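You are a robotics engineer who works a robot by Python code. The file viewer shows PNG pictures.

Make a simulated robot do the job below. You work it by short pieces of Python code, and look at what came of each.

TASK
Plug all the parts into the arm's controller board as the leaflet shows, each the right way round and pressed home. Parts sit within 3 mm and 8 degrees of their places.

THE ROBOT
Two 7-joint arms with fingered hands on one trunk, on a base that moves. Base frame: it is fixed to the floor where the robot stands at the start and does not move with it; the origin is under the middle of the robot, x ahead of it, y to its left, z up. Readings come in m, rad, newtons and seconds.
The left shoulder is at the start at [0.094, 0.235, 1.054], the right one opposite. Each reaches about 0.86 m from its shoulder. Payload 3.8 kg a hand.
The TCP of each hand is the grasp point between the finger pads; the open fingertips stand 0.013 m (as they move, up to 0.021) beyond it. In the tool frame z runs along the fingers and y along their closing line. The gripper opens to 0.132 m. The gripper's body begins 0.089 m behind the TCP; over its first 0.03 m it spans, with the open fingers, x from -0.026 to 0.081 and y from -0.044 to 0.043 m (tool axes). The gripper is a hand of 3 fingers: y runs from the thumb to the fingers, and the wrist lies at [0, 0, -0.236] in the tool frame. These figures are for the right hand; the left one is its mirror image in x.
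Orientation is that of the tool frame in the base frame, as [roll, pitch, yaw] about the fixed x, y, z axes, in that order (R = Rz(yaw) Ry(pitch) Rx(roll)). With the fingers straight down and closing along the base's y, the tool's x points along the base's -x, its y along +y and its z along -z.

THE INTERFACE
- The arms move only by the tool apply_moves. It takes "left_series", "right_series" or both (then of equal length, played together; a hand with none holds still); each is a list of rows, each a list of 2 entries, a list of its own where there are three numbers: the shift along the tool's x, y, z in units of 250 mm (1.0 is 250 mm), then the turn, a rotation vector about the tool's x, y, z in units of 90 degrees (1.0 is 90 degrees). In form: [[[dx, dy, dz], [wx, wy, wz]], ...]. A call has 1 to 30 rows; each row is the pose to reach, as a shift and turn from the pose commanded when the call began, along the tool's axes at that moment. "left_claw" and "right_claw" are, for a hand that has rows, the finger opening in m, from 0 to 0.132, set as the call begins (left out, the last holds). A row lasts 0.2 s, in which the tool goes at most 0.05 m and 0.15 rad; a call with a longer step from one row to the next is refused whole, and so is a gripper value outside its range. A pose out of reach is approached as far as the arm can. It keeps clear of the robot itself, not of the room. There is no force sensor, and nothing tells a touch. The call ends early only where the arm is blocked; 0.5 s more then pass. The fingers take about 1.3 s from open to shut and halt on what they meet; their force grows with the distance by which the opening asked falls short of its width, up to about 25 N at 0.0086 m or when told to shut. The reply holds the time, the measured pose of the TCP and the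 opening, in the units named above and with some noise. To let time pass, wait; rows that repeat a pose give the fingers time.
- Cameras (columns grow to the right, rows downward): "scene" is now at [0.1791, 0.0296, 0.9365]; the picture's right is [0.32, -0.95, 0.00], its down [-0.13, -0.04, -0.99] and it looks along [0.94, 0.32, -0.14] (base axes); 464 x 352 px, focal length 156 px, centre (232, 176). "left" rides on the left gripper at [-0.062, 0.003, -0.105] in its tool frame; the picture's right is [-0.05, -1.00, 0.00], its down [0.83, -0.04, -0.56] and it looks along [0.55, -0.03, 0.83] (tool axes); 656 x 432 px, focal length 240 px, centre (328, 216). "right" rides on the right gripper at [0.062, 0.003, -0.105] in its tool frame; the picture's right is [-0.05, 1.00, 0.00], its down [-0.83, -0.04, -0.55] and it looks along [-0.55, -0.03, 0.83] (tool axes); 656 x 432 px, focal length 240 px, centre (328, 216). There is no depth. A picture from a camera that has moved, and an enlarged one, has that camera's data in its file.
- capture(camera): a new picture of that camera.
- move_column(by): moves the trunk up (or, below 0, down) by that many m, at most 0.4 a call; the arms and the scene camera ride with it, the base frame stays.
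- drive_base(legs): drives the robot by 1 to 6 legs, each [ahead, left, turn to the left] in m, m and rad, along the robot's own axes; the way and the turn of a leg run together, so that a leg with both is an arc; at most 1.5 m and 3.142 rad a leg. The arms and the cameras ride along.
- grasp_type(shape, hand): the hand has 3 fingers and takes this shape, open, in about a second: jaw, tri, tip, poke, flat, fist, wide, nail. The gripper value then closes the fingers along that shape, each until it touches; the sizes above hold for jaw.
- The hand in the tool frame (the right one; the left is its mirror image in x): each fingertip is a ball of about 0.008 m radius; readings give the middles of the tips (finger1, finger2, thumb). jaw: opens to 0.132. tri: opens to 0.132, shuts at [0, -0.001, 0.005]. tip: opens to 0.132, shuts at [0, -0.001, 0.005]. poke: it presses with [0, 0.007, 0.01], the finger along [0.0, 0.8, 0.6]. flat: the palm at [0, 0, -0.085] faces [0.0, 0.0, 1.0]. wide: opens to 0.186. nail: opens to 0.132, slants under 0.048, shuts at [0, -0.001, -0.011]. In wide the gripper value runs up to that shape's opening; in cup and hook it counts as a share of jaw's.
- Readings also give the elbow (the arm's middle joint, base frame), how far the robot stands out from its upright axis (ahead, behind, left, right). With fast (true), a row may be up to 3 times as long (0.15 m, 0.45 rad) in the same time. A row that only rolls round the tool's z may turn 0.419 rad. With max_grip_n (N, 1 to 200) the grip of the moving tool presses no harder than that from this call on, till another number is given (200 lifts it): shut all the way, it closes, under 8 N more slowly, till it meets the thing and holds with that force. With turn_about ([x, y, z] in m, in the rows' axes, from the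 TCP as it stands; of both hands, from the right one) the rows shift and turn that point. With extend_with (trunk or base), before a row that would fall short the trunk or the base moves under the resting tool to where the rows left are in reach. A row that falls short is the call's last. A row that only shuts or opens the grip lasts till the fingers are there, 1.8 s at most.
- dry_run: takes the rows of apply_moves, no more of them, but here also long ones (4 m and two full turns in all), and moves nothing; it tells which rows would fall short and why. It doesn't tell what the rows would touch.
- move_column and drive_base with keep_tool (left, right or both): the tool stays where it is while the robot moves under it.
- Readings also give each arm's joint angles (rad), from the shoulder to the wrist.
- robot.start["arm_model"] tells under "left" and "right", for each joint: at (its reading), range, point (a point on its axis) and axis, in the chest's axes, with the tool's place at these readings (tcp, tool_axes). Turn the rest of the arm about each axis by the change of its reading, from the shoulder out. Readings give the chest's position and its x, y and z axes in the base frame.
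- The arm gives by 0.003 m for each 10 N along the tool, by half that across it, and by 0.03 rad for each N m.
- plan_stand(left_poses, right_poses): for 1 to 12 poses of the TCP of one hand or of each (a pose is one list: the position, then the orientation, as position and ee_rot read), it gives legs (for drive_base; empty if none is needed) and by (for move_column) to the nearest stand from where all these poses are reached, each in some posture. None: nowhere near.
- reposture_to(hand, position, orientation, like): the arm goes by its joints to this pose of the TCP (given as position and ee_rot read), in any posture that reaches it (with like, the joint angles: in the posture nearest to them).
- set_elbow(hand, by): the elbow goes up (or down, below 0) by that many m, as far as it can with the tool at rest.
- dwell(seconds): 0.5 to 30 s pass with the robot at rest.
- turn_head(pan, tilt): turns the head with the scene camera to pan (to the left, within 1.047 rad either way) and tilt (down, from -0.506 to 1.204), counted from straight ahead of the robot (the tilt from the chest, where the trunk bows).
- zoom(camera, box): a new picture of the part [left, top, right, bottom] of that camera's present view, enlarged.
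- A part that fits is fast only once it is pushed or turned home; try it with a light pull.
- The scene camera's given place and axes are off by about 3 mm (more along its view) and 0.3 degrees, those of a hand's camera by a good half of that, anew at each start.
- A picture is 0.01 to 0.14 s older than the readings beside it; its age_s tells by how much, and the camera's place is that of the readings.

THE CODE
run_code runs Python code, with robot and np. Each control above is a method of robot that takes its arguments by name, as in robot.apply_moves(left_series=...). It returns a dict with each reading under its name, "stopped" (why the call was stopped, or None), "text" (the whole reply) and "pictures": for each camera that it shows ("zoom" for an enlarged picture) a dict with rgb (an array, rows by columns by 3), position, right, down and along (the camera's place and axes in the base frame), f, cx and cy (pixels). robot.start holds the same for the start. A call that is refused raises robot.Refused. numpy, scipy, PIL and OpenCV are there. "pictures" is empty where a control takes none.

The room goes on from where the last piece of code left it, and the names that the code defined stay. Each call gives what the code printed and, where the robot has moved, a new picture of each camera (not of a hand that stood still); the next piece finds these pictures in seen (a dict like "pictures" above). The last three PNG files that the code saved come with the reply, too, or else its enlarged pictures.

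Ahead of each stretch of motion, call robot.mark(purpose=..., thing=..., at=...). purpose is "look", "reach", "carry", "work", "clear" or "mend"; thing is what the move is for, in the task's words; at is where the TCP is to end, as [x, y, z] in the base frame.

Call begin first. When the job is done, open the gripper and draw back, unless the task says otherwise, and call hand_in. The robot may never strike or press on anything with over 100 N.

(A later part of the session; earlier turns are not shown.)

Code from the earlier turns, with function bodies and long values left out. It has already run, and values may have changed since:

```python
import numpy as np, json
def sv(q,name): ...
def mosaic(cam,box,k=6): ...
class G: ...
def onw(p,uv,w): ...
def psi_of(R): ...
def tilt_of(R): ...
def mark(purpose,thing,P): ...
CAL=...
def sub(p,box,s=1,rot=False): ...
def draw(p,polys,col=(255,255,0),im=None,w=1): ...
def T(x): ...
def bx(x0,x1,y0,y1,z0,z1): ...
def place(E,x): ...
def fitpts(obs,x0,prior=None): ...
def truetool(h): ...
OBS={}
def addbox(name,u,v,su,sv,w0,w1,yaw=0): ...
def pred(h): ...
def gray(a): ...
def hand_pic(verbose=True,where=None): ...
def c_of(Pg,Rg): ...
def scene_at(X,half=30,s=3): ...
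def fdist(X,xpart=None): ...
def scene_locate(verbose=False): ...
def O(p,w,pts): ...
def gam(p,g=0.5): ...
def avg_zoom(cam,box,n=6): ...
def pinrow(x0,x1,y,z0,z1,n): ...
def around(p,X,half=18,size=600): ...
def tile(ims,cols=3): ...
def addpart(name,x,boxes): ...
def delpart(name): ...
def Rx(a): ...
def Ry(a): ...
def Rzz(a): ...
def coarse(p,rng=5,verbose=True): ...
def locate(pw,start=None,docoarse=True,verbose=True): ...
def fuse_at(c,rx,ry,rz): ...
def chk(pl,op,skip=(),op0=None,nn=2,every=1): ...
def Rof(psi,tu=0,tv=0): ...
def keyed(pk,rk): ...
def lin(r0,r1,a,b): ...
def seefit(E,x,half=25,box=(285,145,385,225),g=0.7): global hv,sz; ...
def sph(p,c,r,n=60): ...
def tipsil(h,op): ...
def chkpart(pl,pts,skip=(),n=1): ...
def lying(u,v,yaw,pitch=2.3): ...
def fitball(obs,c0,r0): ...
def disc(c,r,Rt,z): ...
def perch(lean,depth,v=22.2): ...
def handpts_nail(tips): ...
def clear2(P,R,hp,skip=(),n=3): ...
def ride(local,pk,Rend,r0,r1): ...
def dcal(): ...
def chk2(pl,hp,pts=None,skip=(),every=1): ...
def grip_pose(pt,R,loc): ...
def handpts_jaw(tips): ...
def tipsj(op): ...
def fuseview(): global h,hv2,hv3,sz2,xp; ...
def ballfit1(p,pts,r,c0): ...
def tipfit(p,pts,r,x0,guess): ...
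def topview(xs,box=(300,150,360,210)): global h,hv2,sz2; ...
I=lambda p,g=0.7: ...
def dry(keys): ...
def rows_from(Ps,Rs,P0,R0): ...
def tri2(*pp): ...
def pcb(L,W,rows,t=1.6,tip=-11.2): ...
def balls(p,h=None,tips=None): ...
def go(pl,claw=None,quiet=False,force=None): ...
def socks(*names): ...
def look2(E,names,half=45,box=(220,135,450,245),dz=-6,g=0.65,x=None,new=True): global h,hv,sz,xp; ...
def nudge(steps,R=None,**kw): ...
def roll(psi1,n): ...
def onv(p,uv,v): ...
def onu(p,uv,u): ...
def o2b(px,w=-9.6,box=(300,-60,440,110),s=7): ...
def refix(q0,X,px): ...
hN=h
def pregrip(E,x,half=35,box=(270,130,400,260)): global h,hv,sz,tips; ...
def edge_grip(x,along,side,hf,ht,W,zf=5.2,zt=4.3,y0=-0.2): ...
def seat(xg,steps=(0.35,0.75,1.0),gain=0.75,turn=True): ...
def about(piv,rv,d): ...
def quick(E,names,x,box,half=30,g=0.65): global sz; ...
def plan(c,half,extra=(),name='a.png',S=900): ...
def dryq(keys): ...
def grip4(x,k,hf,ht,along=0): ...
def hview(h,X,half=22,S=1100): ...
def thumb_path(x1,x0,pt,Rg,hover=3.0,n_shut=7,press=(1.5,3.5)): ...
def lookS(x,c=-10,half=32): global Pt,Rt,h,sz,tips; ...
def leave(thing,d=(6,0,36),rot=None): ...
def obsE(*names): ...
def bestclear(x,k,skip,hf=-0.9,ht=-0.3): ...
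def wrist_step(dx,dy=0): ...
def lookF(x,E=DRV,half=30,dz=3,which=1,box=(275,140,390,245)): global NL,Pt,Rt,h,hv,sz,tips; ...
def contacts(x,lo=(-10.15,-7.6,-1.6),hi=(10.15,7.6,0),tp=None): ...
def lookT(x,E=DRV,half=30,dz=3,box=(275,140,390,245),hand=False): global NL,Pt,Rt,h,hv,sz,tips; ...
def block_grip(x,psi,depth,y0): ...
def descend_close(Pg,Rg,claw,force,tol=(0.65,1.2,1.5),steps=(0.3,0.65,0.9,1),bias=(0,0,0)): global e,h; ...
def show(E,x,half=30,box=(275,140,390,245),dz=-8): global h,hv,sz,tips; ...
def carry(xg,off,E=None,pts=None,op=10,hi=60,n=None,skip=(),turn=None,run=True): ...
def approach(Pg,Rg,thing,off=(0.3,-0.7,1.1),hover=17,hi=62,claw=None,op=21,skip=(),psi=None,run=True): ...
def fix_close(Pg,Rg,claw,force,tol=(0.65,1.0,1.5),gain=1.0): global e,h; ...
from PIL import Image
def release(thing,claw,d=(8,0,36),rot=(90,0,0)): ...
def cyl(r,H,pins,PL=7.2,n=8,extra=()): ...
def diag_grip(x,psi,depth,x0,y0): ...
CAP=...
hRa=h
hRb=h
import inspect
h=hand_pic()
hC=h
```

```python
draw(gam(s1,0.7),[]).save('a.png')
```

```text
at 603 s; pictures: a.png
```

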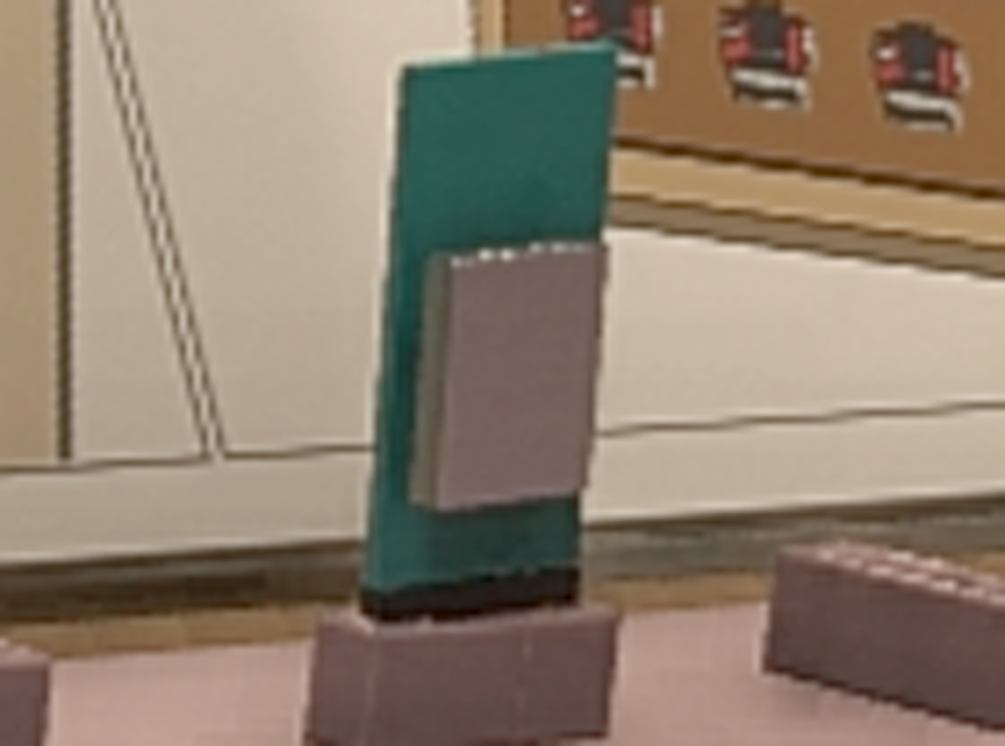

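```python
m=mosaic('scene',[240,100,335,165]);im=Image.fromarray(gam(m,0.8)['rgb']);im=im.resize((im.width*3,im.height*3),Image.LANCZOS);im.save('a.png');print(im.size)
ims=[]
for hh in (hRa,hRb,hN):
    print(hh['position'].round(1))
    v=hview(hh,[340.4,77,6],24,600);ims.append(gam(v,0.7)['rgb'])
H=min(i.shape[0] for i in ims)
Image.fromarray(np.hstack([i[:H] for i in ims])).save('b.png')
```

```text
(1710, 1170)
[238.6  76.1 137.7]
[238.   76.6 119.5]
[342.1  66.7 126.7]
at 603 s; pictures: a.png, b.png
```

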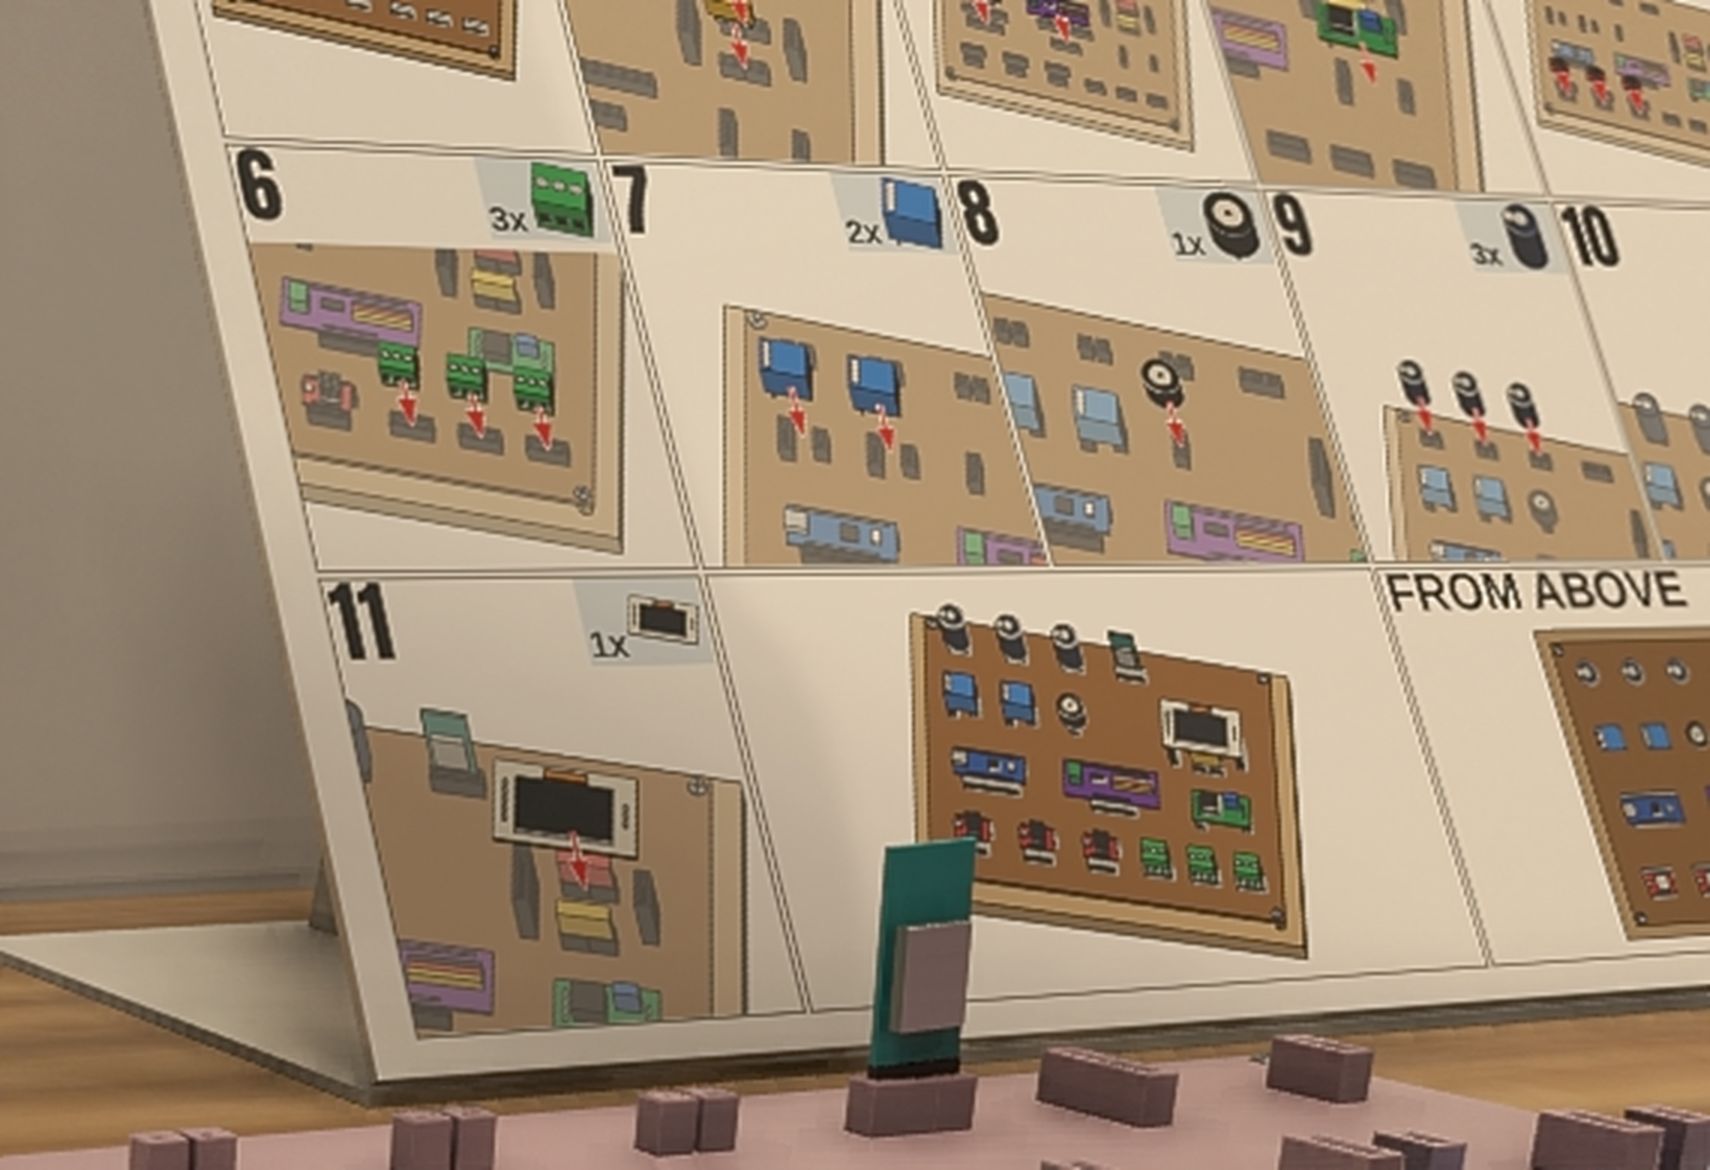

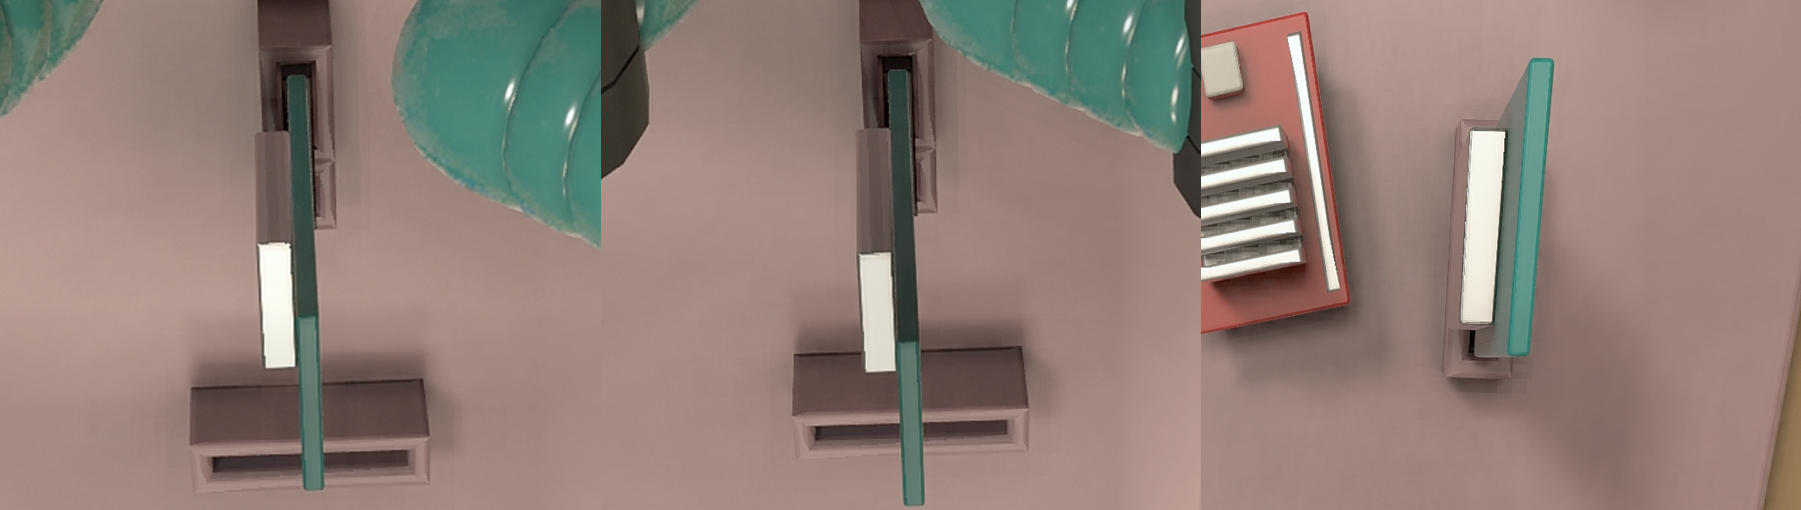

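```python
va,vb,vn=[hview(hh,[340.4,77,6],24,600) for hh in (hRa,hRb,hN)]
print([v['rgb'].shape for v in (va,vb,vn)])
o1=va['rgb'].shape[1];o2=o1+vb['rgb'].shape[1]
print('top L front',tri2((va,(298,318)),(vb,(899-o1,343)),(vn,(1531-o2,59))))
print('top L back',tri2((va,(317.5,317)),(vb,(919-o1,342)),(vn,(1554-o2,60))))
print('top R front',tri2((va,(304,490)),(vb,(904-o1,506)),(vn,(1507-o2,355))))
print('top R back',tri2((va,(323,489)),(vb,(924-o1,505)),(vn,(1529-o2,356))))
print('can top L front',tri2((va,(258,242)),(vb,(859-o1,253)),(vn,(1470-o2,129))))
print('can top L back',tri2((va,(291,242)),(vb,(892-o1,253)),(vn,(1506-o2,130))))
print('can top R front',tri2((va,(265,368)),(vb,(865-o1,372)),(vn,(1460-o2,322))))
print('scene top L',tri2((s1,(402,68)),(vn,(1531-o2,59))), tri2((s1,(615,46)),(vn,(1507-o2,355))))
print('scene can top',tri2((s1,(450,262)),(vn,(1470-o2,129))), tri2((s1,(607,243)),(vn,(1460-o2,322))))
def onv(p,uv,v):
    uv=np.atleast_2d(np.asarray(uv,float));d=p['along']+np.outer((uv[:,0]-p['cx'])/p['f'],p['right'])+np.outer((uv[:,1]-p['cy'])/p['f'],p['down'])
    return p['position']+d*((v-p['position'][1])/d[:,1])[:,None]
print(onv(s1,[(402,68),(615,46),(367,592),(580,570),(375,618),(578,600)],76.2).round(2))
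print(onv(s1,[(450,262),(607,243),(436,510),(587,492)],73.6).round(2))
print([k for k in OBS]);print(OBS['radio'],OBS['sRAD'])
v=hview(hC,[20,70,8.5],14,900);draw(gam(v,0.5),socks('sRAD'),col=(0,255,255)).save('a.png')
```

```text
[(510, 601, 3), (511, 600, 3), (510, 600, 3)]
top L front ([330.56, 76.45, 25.78], [0.09, 0.1, 0.19])
top L back ([330.56, 77.84, 25.76], [0.07, 0.08, 0.13])
top R front ([346.38, 76.39, 26.34], [0.11, 0.07, 0.18])
top R back ([346.39, 77.85, 26.3], [0.05, 0.06, 0.11])
can top L front ([333.15, 73.7, 13.59], [0.1, 0.13, 0.24])
can top L back ([333.14, 76.2, 13.75], [0.08, 0.09, 0.17])
can top R front ([344.84, 73.75, 14.34], [0.13, 0.07, 0.19])
scene top L ([330.21, 76.55, 25.71], [0.43, 0.43]) ([346.15, 76.38, 26.54], [0.27, 0.27])
scene can top ([332.92, 73.65, 13.88], [0.31, 0.31]) ([344.72, 73.64, 14.54], [0.14, 0.14])
[[329.37  76.2   25.86]
 [345.63  76.2   26.59]
 [330.98  76.2   -7.42]
 [347.65  76.2   -7.07]
 [331.82  76.2   -9.16]
 [347.77  76.2   -9.05]]
[[332.47  73.6   13.95]
 [344.5   73.6   14.57]
 [333.49  73.6   -1.83]
 [345.2   73.6   -1.38]]
['sdispL', 'sdispR', 'sF10', 'sF20', 's5Va', 's5Vb', 'sRAD', 'sSVa', 'sSVb', 'sCPa', 'sCPb', 'sBZ', 'sC0', 'sC1', 'sC2', 'sK0a', 'sK0b', 'sK1a', 'sK1b', 'sM0a', 'sM0b', 'sM1a', 'sM1b', 'sM2a', 'sM2b', 'sX0', 'sX1', 'sX2', 'board', 'tray', 'yelholder', 'yellow', 'redholder', 'h1', 'h2', 'hD0a', 'hD0b', 'hD1a', 'hD1b', 'hD2a', 'hD2b', 'red', 'hNa', 'hNb', 'pur.0', 'pur.1', 'pur.2', 'hSL', 'hSR', 'radio', 'nanoH.0', 'nanoH.1', 'nanoH.2', 'disp.0', 'disp.1', 'disp.2', 'hBa', 'hBb', 'buck.0', 'buck.1', 'buck.2', 'M1.0', 'M1.1', 'M3.0', 'M3.1', 'M2.0', 'M2.1', 'X1', 'hT1', 'X2', 'hT2', 'X3', 'hR0', 'K1', 'hR1', 'K2', 'hBZ', 'BZ', 'hC0', 'C1', 'hC1', 'C2', 'hC2', 'C3']
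(array([340.6 ,  76.3 ,   4.45]), array([ 8.25,  2.5 , 22.55]), 0) (array([20.  , 70.  ,  4.25]), array([9.2 , 2.9 , 4.25]), 0)
at 603 s; pictures: a.png
```

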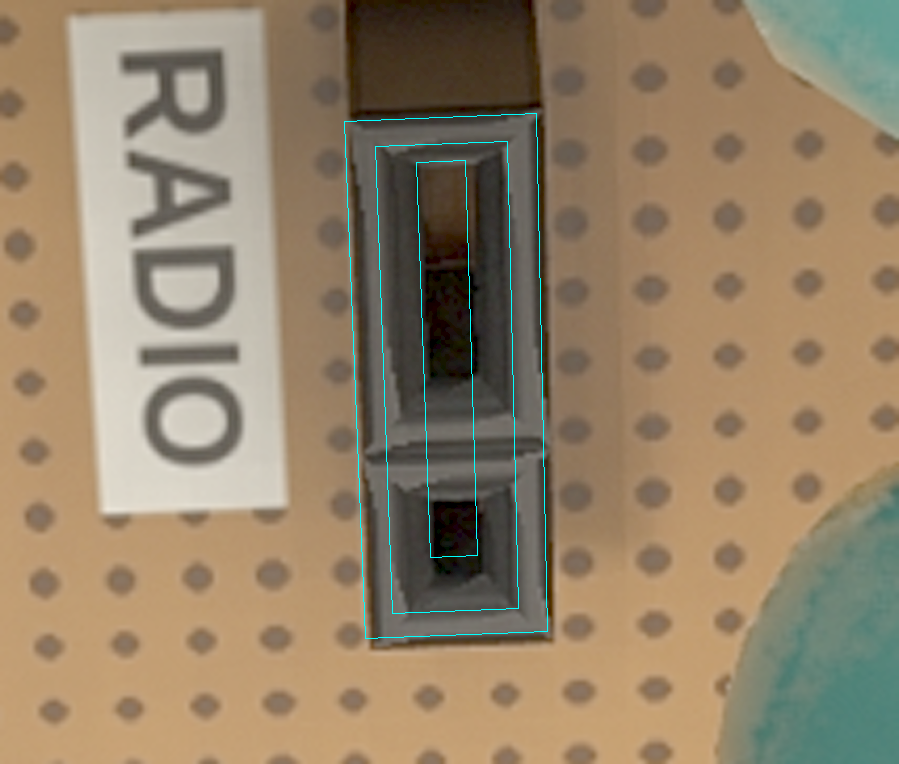

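```python
rows=[]
for i,c in enumerate(CAL):
    r=c['r']
    if 'right_fingertips' not in r: continue
    t=np.array(r['right_fingertips'])*1000
    d=(t[0,1]+t[1,1])/2-t[2,1]
    if d<21: print(i,'t %.0f'%r.get('time',r.get('t',0)),'d %.1f'%d,'open %.1f'%(r['right_opening']*1000),t.round(1).tolist(), None if c['cmd'] is None else (c['cmd'][0].round(0).tolist(),round(psi_of(c['cmd'][1]))))
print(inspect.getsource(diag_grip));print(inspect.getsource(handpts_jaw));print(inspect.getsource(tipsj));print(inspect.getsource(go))
```

```text
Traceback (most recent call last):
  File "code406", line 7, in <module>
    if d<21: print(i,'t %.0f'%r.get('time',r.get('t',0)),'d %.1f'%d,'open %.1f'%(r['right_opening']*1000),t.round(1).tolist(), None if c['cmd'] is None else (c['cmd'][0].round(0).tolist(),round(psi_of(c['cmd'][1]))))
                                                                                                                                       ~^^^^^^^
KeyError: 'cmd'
at 603 s; pictures: none, as the robot has not moved
```

```python
for i,c in enumerate(CAL):
    r=c['r']
    if 'right_fingertips' not in r: continue
    t=np.array(r['right_fingertips'])*1000
    d=(t[0,1]+t[1,1])/2-t[2,1]
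    cm=c.get('cmd')
    if d<21: print(i,'t %.0f'%r.get('time',r.get('t',0)),'d %.1f'%d,'open %.1f'%(r['right_opening']*1000),t.round(1).tolist(), None if cm is None else (cm[0].round(0).tolist(),round(psi_of(cm[1]))))
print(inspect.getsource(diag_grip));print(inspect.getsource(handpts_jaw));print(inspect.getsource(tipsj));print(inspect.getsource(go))
```

```text
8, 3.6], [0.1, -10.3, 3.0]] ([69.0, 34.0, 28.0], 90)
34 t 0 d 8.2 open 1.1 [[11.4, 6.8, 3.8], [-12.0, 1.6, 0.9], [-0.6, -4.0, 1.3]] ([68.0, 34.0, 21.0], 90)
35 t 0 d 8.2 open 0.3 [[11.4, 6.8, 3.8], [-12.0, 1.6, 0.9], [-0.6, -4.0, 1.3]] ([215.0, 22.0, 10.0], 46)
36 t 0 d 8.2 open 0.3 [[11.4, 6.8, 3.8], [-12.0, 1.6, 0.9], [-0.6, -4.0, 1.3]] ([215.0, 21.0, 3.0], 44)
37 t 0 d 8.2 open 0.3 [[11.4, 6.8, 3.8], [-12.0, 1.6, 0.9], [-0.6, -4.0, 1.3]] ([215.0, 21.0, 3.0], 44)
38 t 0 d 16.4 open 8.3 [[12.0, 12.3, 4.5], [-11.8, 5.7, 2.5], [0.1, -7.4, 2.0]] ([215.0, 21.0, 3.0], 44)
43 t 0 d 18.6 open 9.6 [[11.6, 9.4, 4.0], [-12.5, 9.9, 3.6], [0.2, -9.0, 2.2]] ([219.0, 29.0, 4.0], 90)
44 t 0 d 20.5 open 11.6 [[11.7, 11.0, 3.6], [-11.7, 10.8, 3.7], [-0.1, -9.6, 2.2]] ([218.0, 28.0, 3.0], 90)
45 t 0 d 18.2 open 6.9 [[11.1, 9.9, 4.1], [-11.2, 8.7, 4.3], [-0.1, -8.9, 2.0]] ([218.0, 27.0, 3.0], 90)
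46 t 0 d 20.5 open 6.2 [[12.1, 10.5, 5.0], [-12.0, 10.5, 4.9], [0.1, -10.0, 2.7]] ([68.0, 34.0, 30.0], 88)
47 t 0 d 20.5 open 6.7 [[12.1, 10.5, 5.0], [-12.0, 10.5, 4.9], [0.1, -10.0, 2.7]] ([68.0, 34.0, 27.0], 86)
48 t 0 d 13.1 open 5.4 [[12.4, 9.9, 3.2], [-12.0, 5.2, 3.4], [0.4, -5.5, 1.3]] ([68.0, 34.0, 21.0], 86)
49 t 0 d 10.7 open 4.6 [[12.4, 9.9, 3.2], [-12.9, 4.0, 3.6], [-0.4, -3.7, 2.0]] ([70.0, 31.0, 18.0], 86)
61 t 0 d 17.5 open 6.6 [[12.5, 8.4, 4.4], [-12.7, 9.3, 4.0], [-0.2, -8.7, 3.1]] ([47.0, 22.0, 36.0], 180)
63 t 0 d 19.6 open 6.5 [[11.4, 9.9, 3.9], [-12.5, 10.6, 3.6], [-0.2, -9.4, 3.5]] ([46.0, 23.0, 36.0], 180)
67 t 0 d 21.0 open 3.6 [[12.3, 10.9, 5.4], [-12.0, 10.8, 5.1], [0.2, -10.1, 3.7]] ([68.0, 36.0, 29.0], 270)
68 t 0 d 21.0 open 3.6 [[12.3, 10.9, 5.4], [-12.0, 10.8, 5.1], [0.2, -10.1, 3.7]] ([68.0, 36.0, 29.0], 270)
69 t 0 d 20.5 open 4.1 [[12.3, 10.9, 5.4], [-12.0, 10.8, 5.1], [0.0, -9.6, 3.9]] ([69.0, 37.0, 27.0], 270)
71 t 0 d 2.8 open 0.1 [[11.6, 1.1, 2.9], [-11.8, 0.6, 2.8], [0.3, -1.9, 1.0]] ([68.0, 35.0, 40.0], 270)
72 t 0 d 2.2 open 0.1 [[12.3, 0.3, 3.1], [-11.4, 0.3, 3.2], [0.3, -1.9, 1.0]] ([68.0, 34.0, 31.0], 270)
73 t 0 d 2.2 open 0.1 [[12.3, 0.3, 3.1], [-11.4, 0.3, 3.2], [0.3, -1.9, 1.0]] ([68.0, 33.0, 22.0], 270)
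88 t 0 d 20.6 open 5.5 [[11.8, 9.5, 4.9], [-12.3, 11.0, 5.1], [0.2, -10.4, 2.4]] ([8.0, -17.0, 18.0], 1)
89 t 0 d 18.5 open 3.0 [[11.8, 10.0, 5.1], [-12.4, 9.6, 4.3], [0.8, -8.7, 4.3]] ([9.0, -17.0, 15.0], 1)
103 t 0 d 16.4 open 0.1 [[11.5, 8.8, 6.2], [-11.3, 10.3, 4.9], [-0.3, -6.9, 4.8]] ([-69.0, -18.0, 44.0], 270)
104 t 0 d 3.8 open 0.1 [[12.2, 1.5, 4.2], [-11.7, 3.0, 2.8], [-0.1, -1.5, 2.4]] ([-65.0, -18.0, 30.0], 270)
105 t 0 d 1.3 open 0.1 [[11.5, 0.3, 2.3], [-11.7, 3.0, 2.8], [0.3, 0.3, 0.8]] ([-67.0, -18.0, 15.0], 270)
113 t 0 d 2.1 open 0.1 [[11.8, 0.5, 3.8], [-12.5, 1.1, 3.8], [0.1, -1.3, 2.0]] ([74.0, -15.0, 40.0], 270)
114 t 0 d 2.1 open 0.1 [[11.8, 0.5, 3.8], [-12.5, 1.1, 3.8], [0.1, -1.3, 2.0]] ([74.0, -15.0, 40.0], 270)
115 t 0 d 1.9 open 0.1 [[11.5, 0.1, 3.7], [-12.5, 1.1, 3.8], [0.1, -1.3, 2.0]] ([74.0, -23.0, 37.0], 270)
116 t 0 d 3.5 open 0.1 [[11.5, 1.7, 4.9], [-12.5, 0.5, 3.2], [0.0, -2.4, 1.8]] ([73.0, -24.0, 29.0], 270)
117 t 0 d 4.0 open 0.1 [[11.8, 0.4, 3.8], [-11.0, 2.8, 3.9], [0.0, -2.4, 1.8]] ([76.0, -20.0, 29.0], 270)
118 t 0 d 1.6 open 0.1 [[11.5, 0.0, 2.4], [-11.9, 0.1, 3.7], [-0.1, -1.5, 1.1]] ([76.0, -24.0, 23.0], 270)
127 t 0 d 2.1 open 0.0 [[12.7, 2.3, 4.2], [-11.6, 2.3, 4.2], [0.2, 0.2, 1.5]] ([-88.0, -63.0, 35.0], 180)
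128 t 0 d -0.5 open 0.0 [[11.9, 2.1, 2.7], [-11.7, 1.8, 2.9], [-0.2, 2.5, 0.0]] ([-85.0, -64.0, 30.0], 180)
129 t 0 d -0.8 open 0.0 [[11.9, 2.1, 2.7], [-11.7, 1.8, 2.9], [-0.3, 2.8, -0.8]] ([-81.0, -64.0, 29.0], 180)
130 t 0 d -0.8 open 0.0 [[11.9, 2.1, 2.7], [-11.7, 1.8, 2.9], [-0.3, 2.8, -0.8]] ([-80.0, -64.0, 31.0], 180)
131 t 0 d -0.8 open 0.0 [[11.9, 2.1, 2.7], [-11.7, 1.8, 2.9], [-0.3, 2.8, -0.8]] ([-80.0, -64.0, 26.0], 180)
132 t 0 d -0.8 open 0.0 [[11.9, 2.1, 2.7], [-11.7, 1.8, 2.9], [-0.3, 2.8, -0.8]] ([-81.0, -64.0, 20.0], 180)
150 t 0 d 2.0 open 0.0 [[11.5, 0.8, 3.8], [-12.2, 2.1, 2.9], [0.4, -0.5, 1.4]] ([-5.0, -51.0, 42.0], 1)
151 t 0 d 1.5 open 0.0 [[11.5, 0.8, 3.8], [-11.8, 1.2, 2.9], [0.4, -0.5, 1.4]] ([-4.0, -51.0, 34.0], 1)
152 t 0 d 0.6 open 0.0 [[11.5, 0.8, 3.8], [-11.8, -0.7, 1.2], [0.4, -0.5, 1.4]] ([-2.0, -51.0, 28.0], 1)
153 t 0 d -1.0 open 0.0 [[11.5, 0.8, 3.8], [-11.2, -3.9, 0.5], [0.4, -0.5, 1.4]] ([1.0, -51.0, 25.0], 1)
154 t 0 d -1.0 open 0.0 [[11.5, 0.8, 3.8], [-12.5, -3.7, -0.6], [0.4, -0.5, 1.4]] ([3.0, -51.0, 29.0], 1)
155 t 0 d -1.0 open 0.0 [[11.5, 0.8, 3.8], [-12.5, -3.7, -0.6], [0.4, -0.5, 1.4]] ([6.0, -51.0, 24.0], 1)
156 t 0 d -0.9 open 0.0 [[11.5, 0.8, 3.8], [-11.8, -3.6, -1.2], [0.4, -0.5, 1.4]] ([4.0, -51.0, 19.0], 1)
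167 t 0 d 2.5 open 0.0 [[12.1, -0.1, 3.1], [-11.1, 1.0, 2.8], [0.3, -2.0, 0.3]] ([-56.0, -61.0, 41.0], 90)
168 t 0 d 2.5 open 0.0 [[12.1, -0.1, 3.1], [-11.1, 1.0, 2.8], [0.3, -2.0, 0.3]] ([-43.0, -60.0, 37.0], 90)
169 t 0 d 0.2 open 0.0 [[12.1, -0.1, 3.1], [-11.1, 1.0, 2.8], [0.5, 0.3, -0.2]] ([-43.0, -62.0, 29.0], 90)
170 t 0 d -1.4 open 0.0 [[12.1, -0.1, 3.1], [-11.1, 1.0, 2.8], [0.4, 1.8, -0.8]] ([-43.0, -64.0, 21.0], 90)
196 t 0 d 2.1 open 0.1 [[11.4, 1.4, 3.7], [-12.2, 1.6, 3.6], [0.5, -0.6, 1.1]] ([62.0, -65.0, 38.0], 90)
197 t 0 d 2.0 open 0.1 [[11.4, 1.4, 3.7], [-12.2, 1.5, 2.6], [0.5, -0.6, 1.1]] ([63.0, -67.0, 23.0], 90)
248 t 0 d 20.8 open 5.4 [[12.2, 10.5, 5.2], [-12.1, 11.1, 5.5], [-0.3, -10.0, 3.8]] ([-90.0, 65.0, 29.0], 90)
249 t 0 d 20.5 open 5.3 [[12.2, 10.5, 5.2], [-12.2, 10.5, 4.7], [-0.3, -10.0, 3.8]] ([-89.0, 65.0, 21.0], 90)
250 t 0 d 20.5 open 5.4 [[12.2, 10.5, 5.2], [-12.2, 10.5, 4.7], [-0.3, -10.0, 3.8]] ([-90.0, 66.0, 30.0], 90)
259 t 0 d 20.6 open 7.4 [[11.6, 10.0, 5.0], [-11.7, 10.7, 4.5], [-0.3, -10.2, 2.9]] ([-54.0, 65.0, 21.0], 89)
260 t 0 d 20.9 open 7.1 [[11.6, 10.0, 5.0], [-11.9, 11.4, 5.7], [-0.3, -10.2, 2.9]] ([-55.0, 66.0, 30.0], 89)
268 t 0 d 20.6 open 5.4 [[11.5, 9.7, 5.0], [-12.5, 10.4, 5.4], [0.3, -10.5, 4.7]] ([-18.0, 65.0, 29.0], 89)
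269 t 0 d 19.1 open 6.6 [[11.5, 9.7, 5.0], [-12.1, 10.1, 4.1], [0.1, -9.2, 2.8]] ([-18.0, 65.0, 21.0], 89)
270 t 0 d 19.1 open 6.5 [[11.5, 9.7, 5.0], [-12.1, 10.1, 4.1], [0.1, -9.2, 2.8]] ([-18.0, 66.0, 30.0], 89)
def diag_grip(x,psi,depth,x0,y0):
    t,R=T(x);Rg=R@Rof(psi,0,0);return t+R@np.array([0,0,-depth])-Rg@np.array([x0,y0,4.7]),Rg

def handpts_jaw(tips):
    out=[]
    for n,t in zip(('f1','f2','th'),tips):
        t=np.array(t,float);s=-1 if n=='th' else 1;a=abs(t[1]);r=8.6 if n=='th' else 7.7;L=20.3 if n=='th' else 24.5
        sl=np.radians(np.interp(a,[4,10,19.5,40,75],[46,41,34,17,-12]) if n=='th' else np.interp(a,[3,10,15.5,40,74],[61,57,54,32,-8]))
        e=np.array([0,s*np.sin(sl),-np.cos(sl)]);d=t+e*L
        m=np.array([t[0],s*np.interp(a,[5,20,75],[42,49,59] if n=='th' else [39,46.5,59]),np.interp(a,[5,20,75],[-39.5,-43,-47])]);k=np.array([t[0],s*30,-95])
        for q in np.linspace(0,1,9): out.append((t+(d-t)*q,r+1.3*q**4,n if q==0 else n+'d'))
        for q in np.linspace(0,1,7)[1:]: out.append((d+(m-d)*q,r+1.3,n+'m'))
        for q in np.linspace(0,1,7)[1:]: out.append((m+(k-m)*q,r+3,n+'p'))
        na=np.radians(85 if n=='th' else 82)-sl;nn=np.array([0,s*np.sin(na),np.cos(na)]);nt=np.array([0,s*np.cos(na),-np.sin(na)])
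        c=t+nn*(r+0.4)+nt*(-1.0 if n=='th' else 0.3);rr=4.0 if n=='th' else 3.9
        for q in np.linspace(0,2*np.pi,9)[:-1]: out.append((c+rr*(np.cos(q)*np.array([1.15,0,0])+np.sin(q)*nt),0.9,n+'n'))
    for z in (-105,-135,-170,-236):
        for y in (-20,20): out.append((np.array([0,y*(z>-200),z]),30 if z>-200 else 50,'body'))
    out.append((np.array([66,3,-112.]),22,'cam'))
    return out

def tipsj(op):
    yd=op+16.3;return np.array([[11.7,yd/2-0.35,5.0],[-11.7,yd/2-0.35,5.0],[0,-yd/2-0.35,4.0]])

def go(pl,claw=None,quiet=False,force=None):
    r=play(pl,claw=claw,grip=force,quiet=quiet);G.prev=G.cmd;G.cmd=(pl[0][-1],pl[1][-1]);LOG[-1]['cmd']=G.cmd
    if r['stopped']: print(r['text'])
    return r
at 603 s; pictures: none, as the robot has not moved
```

```python
RADP=[np.array([[x,0,-35.5],[x,0,-42.7]]) for x in (-6.35,-3.81,-1.27,6.35)]
RAD=bx(-8,8,-0.75,0.75,-33,0)+bx(-6,6,-3.4,-0.75,-28,-12)+bx(-7.6,7.6,-1.25,1.25,-35.5,-33)+RADP
xr=np.array([338.45,77.13,26.05,0,-2.3,0])
ims=[np.array(draw(gam(v,0.7),place(RAD,xr))) for v in (va,vb,vn)]
H=min(i.shape[0] for i in ims);Image.fromarray(np.hstack([i[:H] for i in ims])).save('a.png')
draw(gam(s1,0.7),place(RAD,xr)).save('b.png')
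# leaflet
vv=sub(hC,(380,330,440,415),2);sv(gam(vv,0.7),'c.png');print(vv['rgb'].shape)
k=G.sb['f']/156
def sn(uv): return (np.array(uv,float)-[232,176])*k+[G.sb['cx'],G.sb['cy']]
for uv in [(240+370/18,100+1100/18),(240+1700/18,100+1020/18)]: print(onw(G.sb,sn(uv),-22).round(1))
print(OBS['tray'])
```

```text
(1020, 720, 3)
[[282.8 142.9 -22. ]]
[[568. 123. -22.]]
(array([315.  ,  -2.6 , -21.55]), array([130.  , 111.  ,   3.45]), 0)
at 603 s; pictures: a.png, b.png, c.png
```

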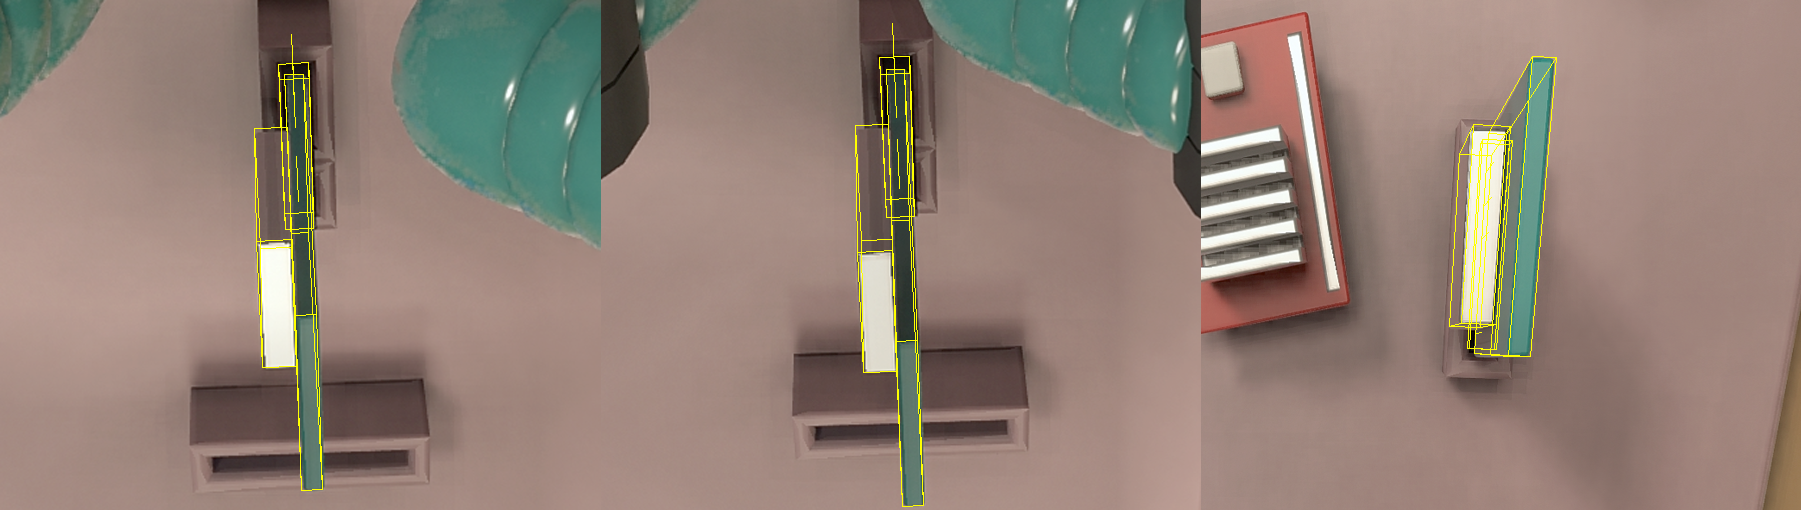

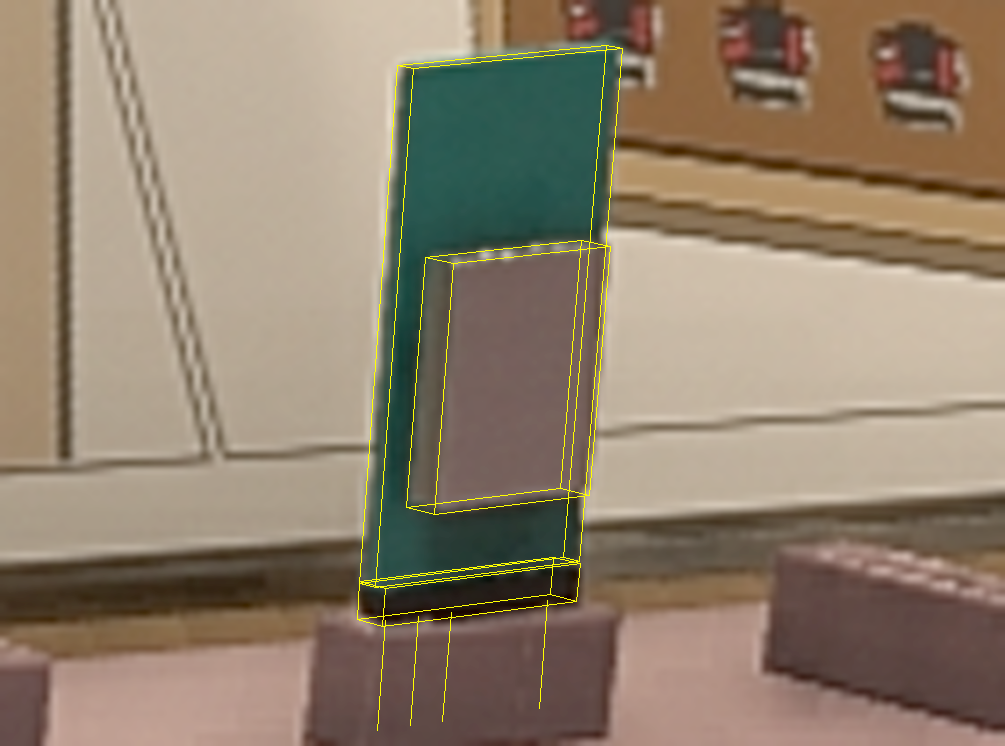

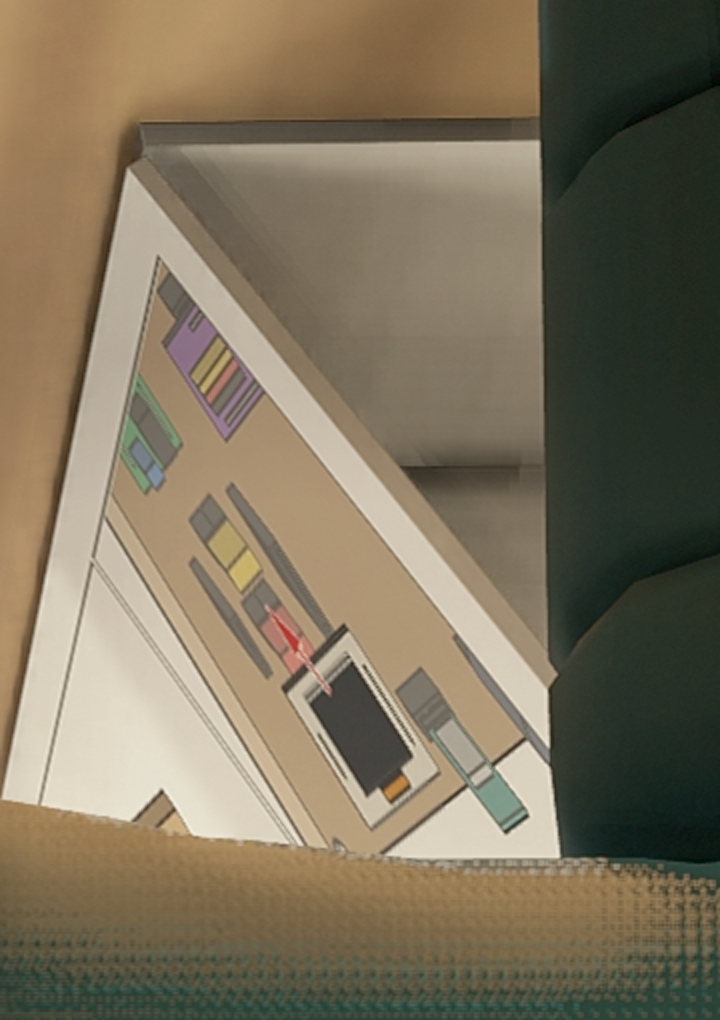

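```python
def rad_grip(x,depth=15.5,y0=0.4,a=5.0):
    t,R=T(x);a=np.radians(a);y=R@np.array([0,-np.cos(a),np.sin(a)]);z=R@np.array([0,-np.sin(a),-np.cos(a)]);Rg=np.c_[np.cross(y,z),y,z]
    return t+R@np.array([0,0,-depth])-Rg@np.array([0,y0,4.2]),Rg
Pg,Rg=rad_grip(xr);print(Pg,psi_of(Rg),tilt_of(Rg))
pl=approach(Pg,Rg,'radio',off=(0.7,-0.9,0.6),hover=25,hi=75,claw=10,op=10,psi=270,run=False)
print(len(pl[0]));print(pl[0].round(0))
```

```text
[338.9055  77.8945  14.7083] 269.7988309390976 [ 2.2906 -4.9937]
rows 23 max step 21.9 mm 0.150 rad
0 [ 2.4 66.3 74.9] [(26.6, 'C3', 'f1n'), (41.9, 'C2', 'f1n')] 
3 [50.  68.  76.5] [(43.6, 'sdispL', 'thn'), (44.9, 'red', 'thn')] 
6 [101.2  69.9  77.2] [(51.4, 'red', 'f1n'), (52.9, 'sdispR', 'thn')] 
9 [152.4  71.8  77.3] [(64.0, 'sdispR', 'f1n'), (67.8, 'board', 'f1n')] 
12 [202.5  73.6  76.6] [(71.6, 'hC0', 'thn'), (77.2, 'h1', 'f1n')] 
15 [252.6  75.4  74.1] [(68.8, 'hC1', 'thn'), (69.6, 'hC0', 'f2n')] 
18 [302.5  77.2  69.3] [(36.1, 'radio', 'thn'), (64.4, 'hC2', 'thn')] 
21 [337.7  78.5  44. ] [(8.4, 'radio', 'f1'), (45.1, 'hC2', 'f2n')] 
22 [338.5  78.5  41.5] [(6.3, 'radio', 'f1'), (43.1, 'hC2', 'f2n')] 
every row is in reach
right fingertips at the last pose, as now bent (base frame): [[0.677, 0.068, 0.881], [0.68, 0.092,
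23
[[  2.  67.  73.]
 [ 17.  67.  73.]
 [ 33.  68.  74.]
 [ 50.  68.  74.]
 [ 67.  69.  74.]
 [ 84.  70.  75.]
 [101.  70.  75.]
 [118.  71.  75.]
 [135.  71.  75.]
 [152.  72.  75.]
 [169.  73.  75.]
 [186.  73.  75.]
 [202.  74.  74.]
 [219.  74.  74.]
 [236.  75.  73.]
 [252.  76.  72.]
 [269.  76.  70.]
 [286.  77.  69.]
 [302.  77.  67.]
 [322.  78.  58.]
 [335.  79.  47.]
 [337.  79.  42.]
 [338.  79.  39.]]
at 603 s; pictures: scene
```

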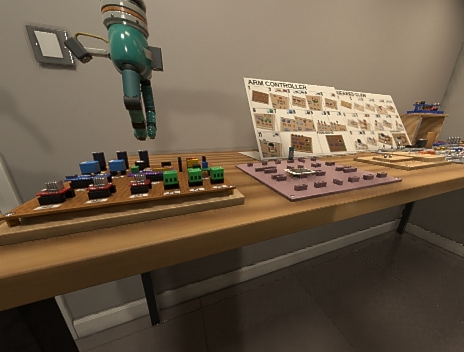

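```python
mark('reach','radio',Pg)
try: go(pl,claw=10)
except robot.Refused as ex:
    print(ex);raise
pregrip(RAD,xr,35,(270,130,400,260))
```

```text
t 607.8 P [340.09  79.35  38.12] psi 269.70 tilt [ 2.1  -5.07] open 11.1 stopped None q [ 2.02  1.43 -1.4   1.64  1.8  -1.64 -2.48]
tray fix 3 adj [-0.59 -0.65  0.16  1.68  0.62  0.15] res {} rms 0.09
true tool [339.43  78.87  38.3 ] psi 269.71 tilt [ 2.07 -4.98] true-cmd [ 1.22  0.07 -0.81]
open 11.1 [[11.6, 12.7, 4.9], [-11.7, 12.3, 5.0], [1.1, -14.3, 3.9]] 
tips in part frame [[13.03, -11.36, 8.38], [-10.27, -10.93, 8.33], [2.58, 15.64, 7.07]]
at 608 s; pictures: scene, right, a.png, b.png
```

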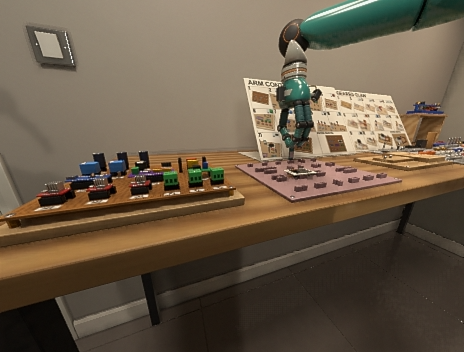

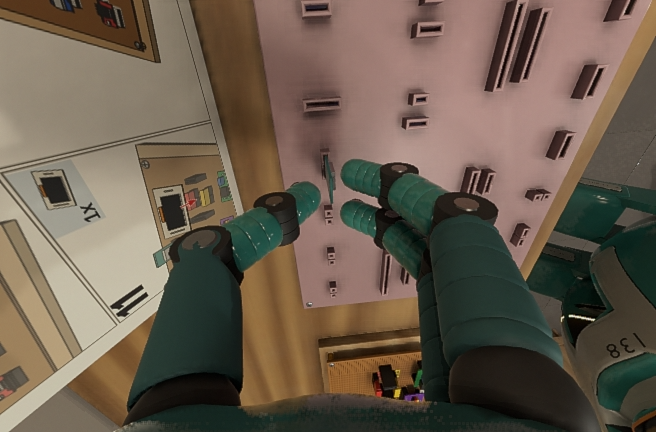

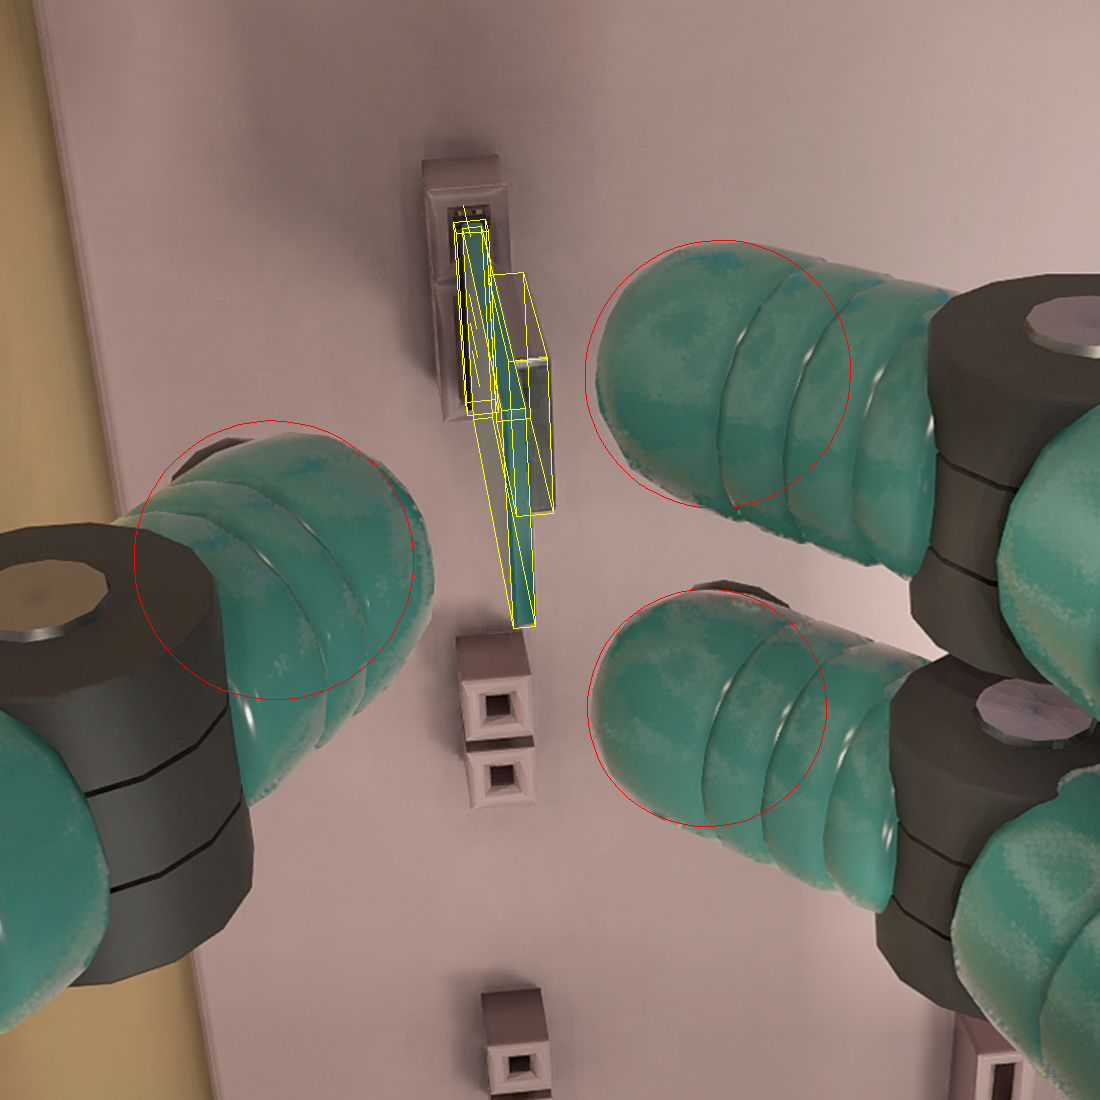

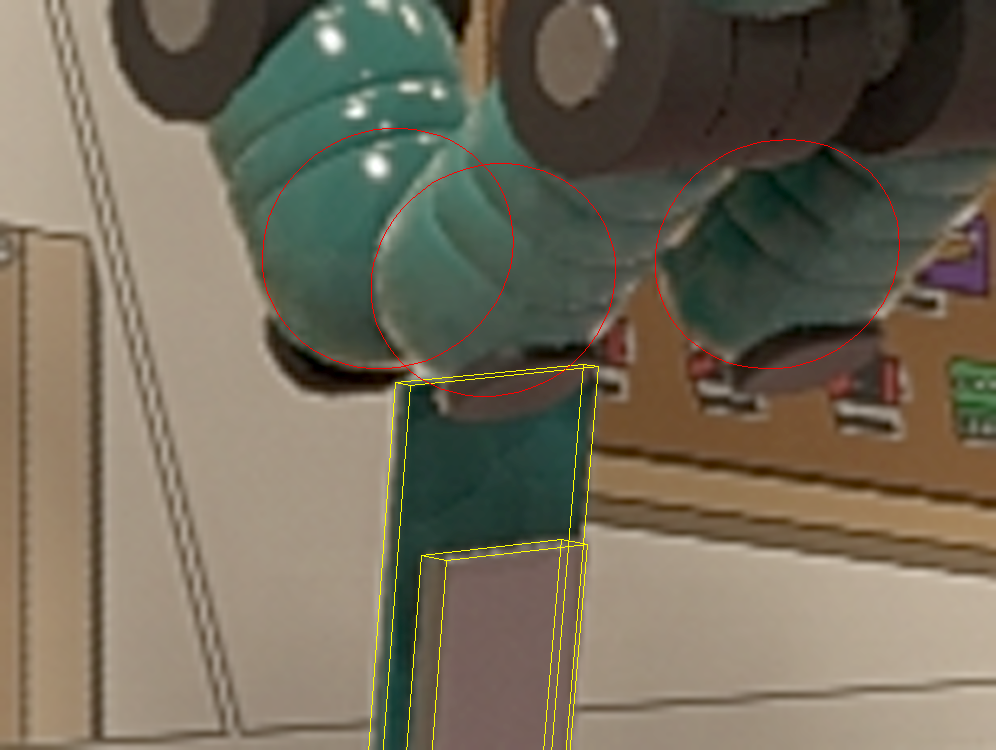

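```python
hR0=h
Pc,Rc=c_of(Pg,Rg);d=Pc-G.cmd[0];print(d.round(2))
nudge([d*[1,1,f] for f in (0.2,0.5,0.78,0.93,1)],R=Rc)
pregrip(RAD,xr,30,(280,140,390,250))
e=(truetool(h)[0]-Pg)@Rg;print('err in tool axes',e.round(2))
```

```text
[ -0.52  -0.97 -23.59]
t 609.0 P [336.83  79.39  15.52] psi 270.21 tilt [ 2.15 -5.05] open 11.1 stopped None q [ 1.97  1.43 -1.4   1.66  1.78 -1.59 -2.47]
tray fix 4 adj [-0.96 -0.64  1.25  0.13 -6.92  3.53] res {'h4': 0.88, 'hNb': 2.93, 'hSL': 0.89} rms 1.08
true tool [336.64  78.57  16.37] psi 270.38 tilt [ 2.56 -5.04] true-cmd [-1.04  0.75  0.85]
open 11.1 [[11.6, 12.7, 4.9], [-11.7, 12.3, 5.0], [1.1, -14.3, 3.9]] 
tips in part frame [[9.55, -11.52, -13.32], [-13.75, -11.38, -13.54], [-1.22, 15.35, -14.73]]
err in tool axes [-2.2  -0.52 -1.81]
at 609 s; pictures: scene, right, a.png, b.png
```

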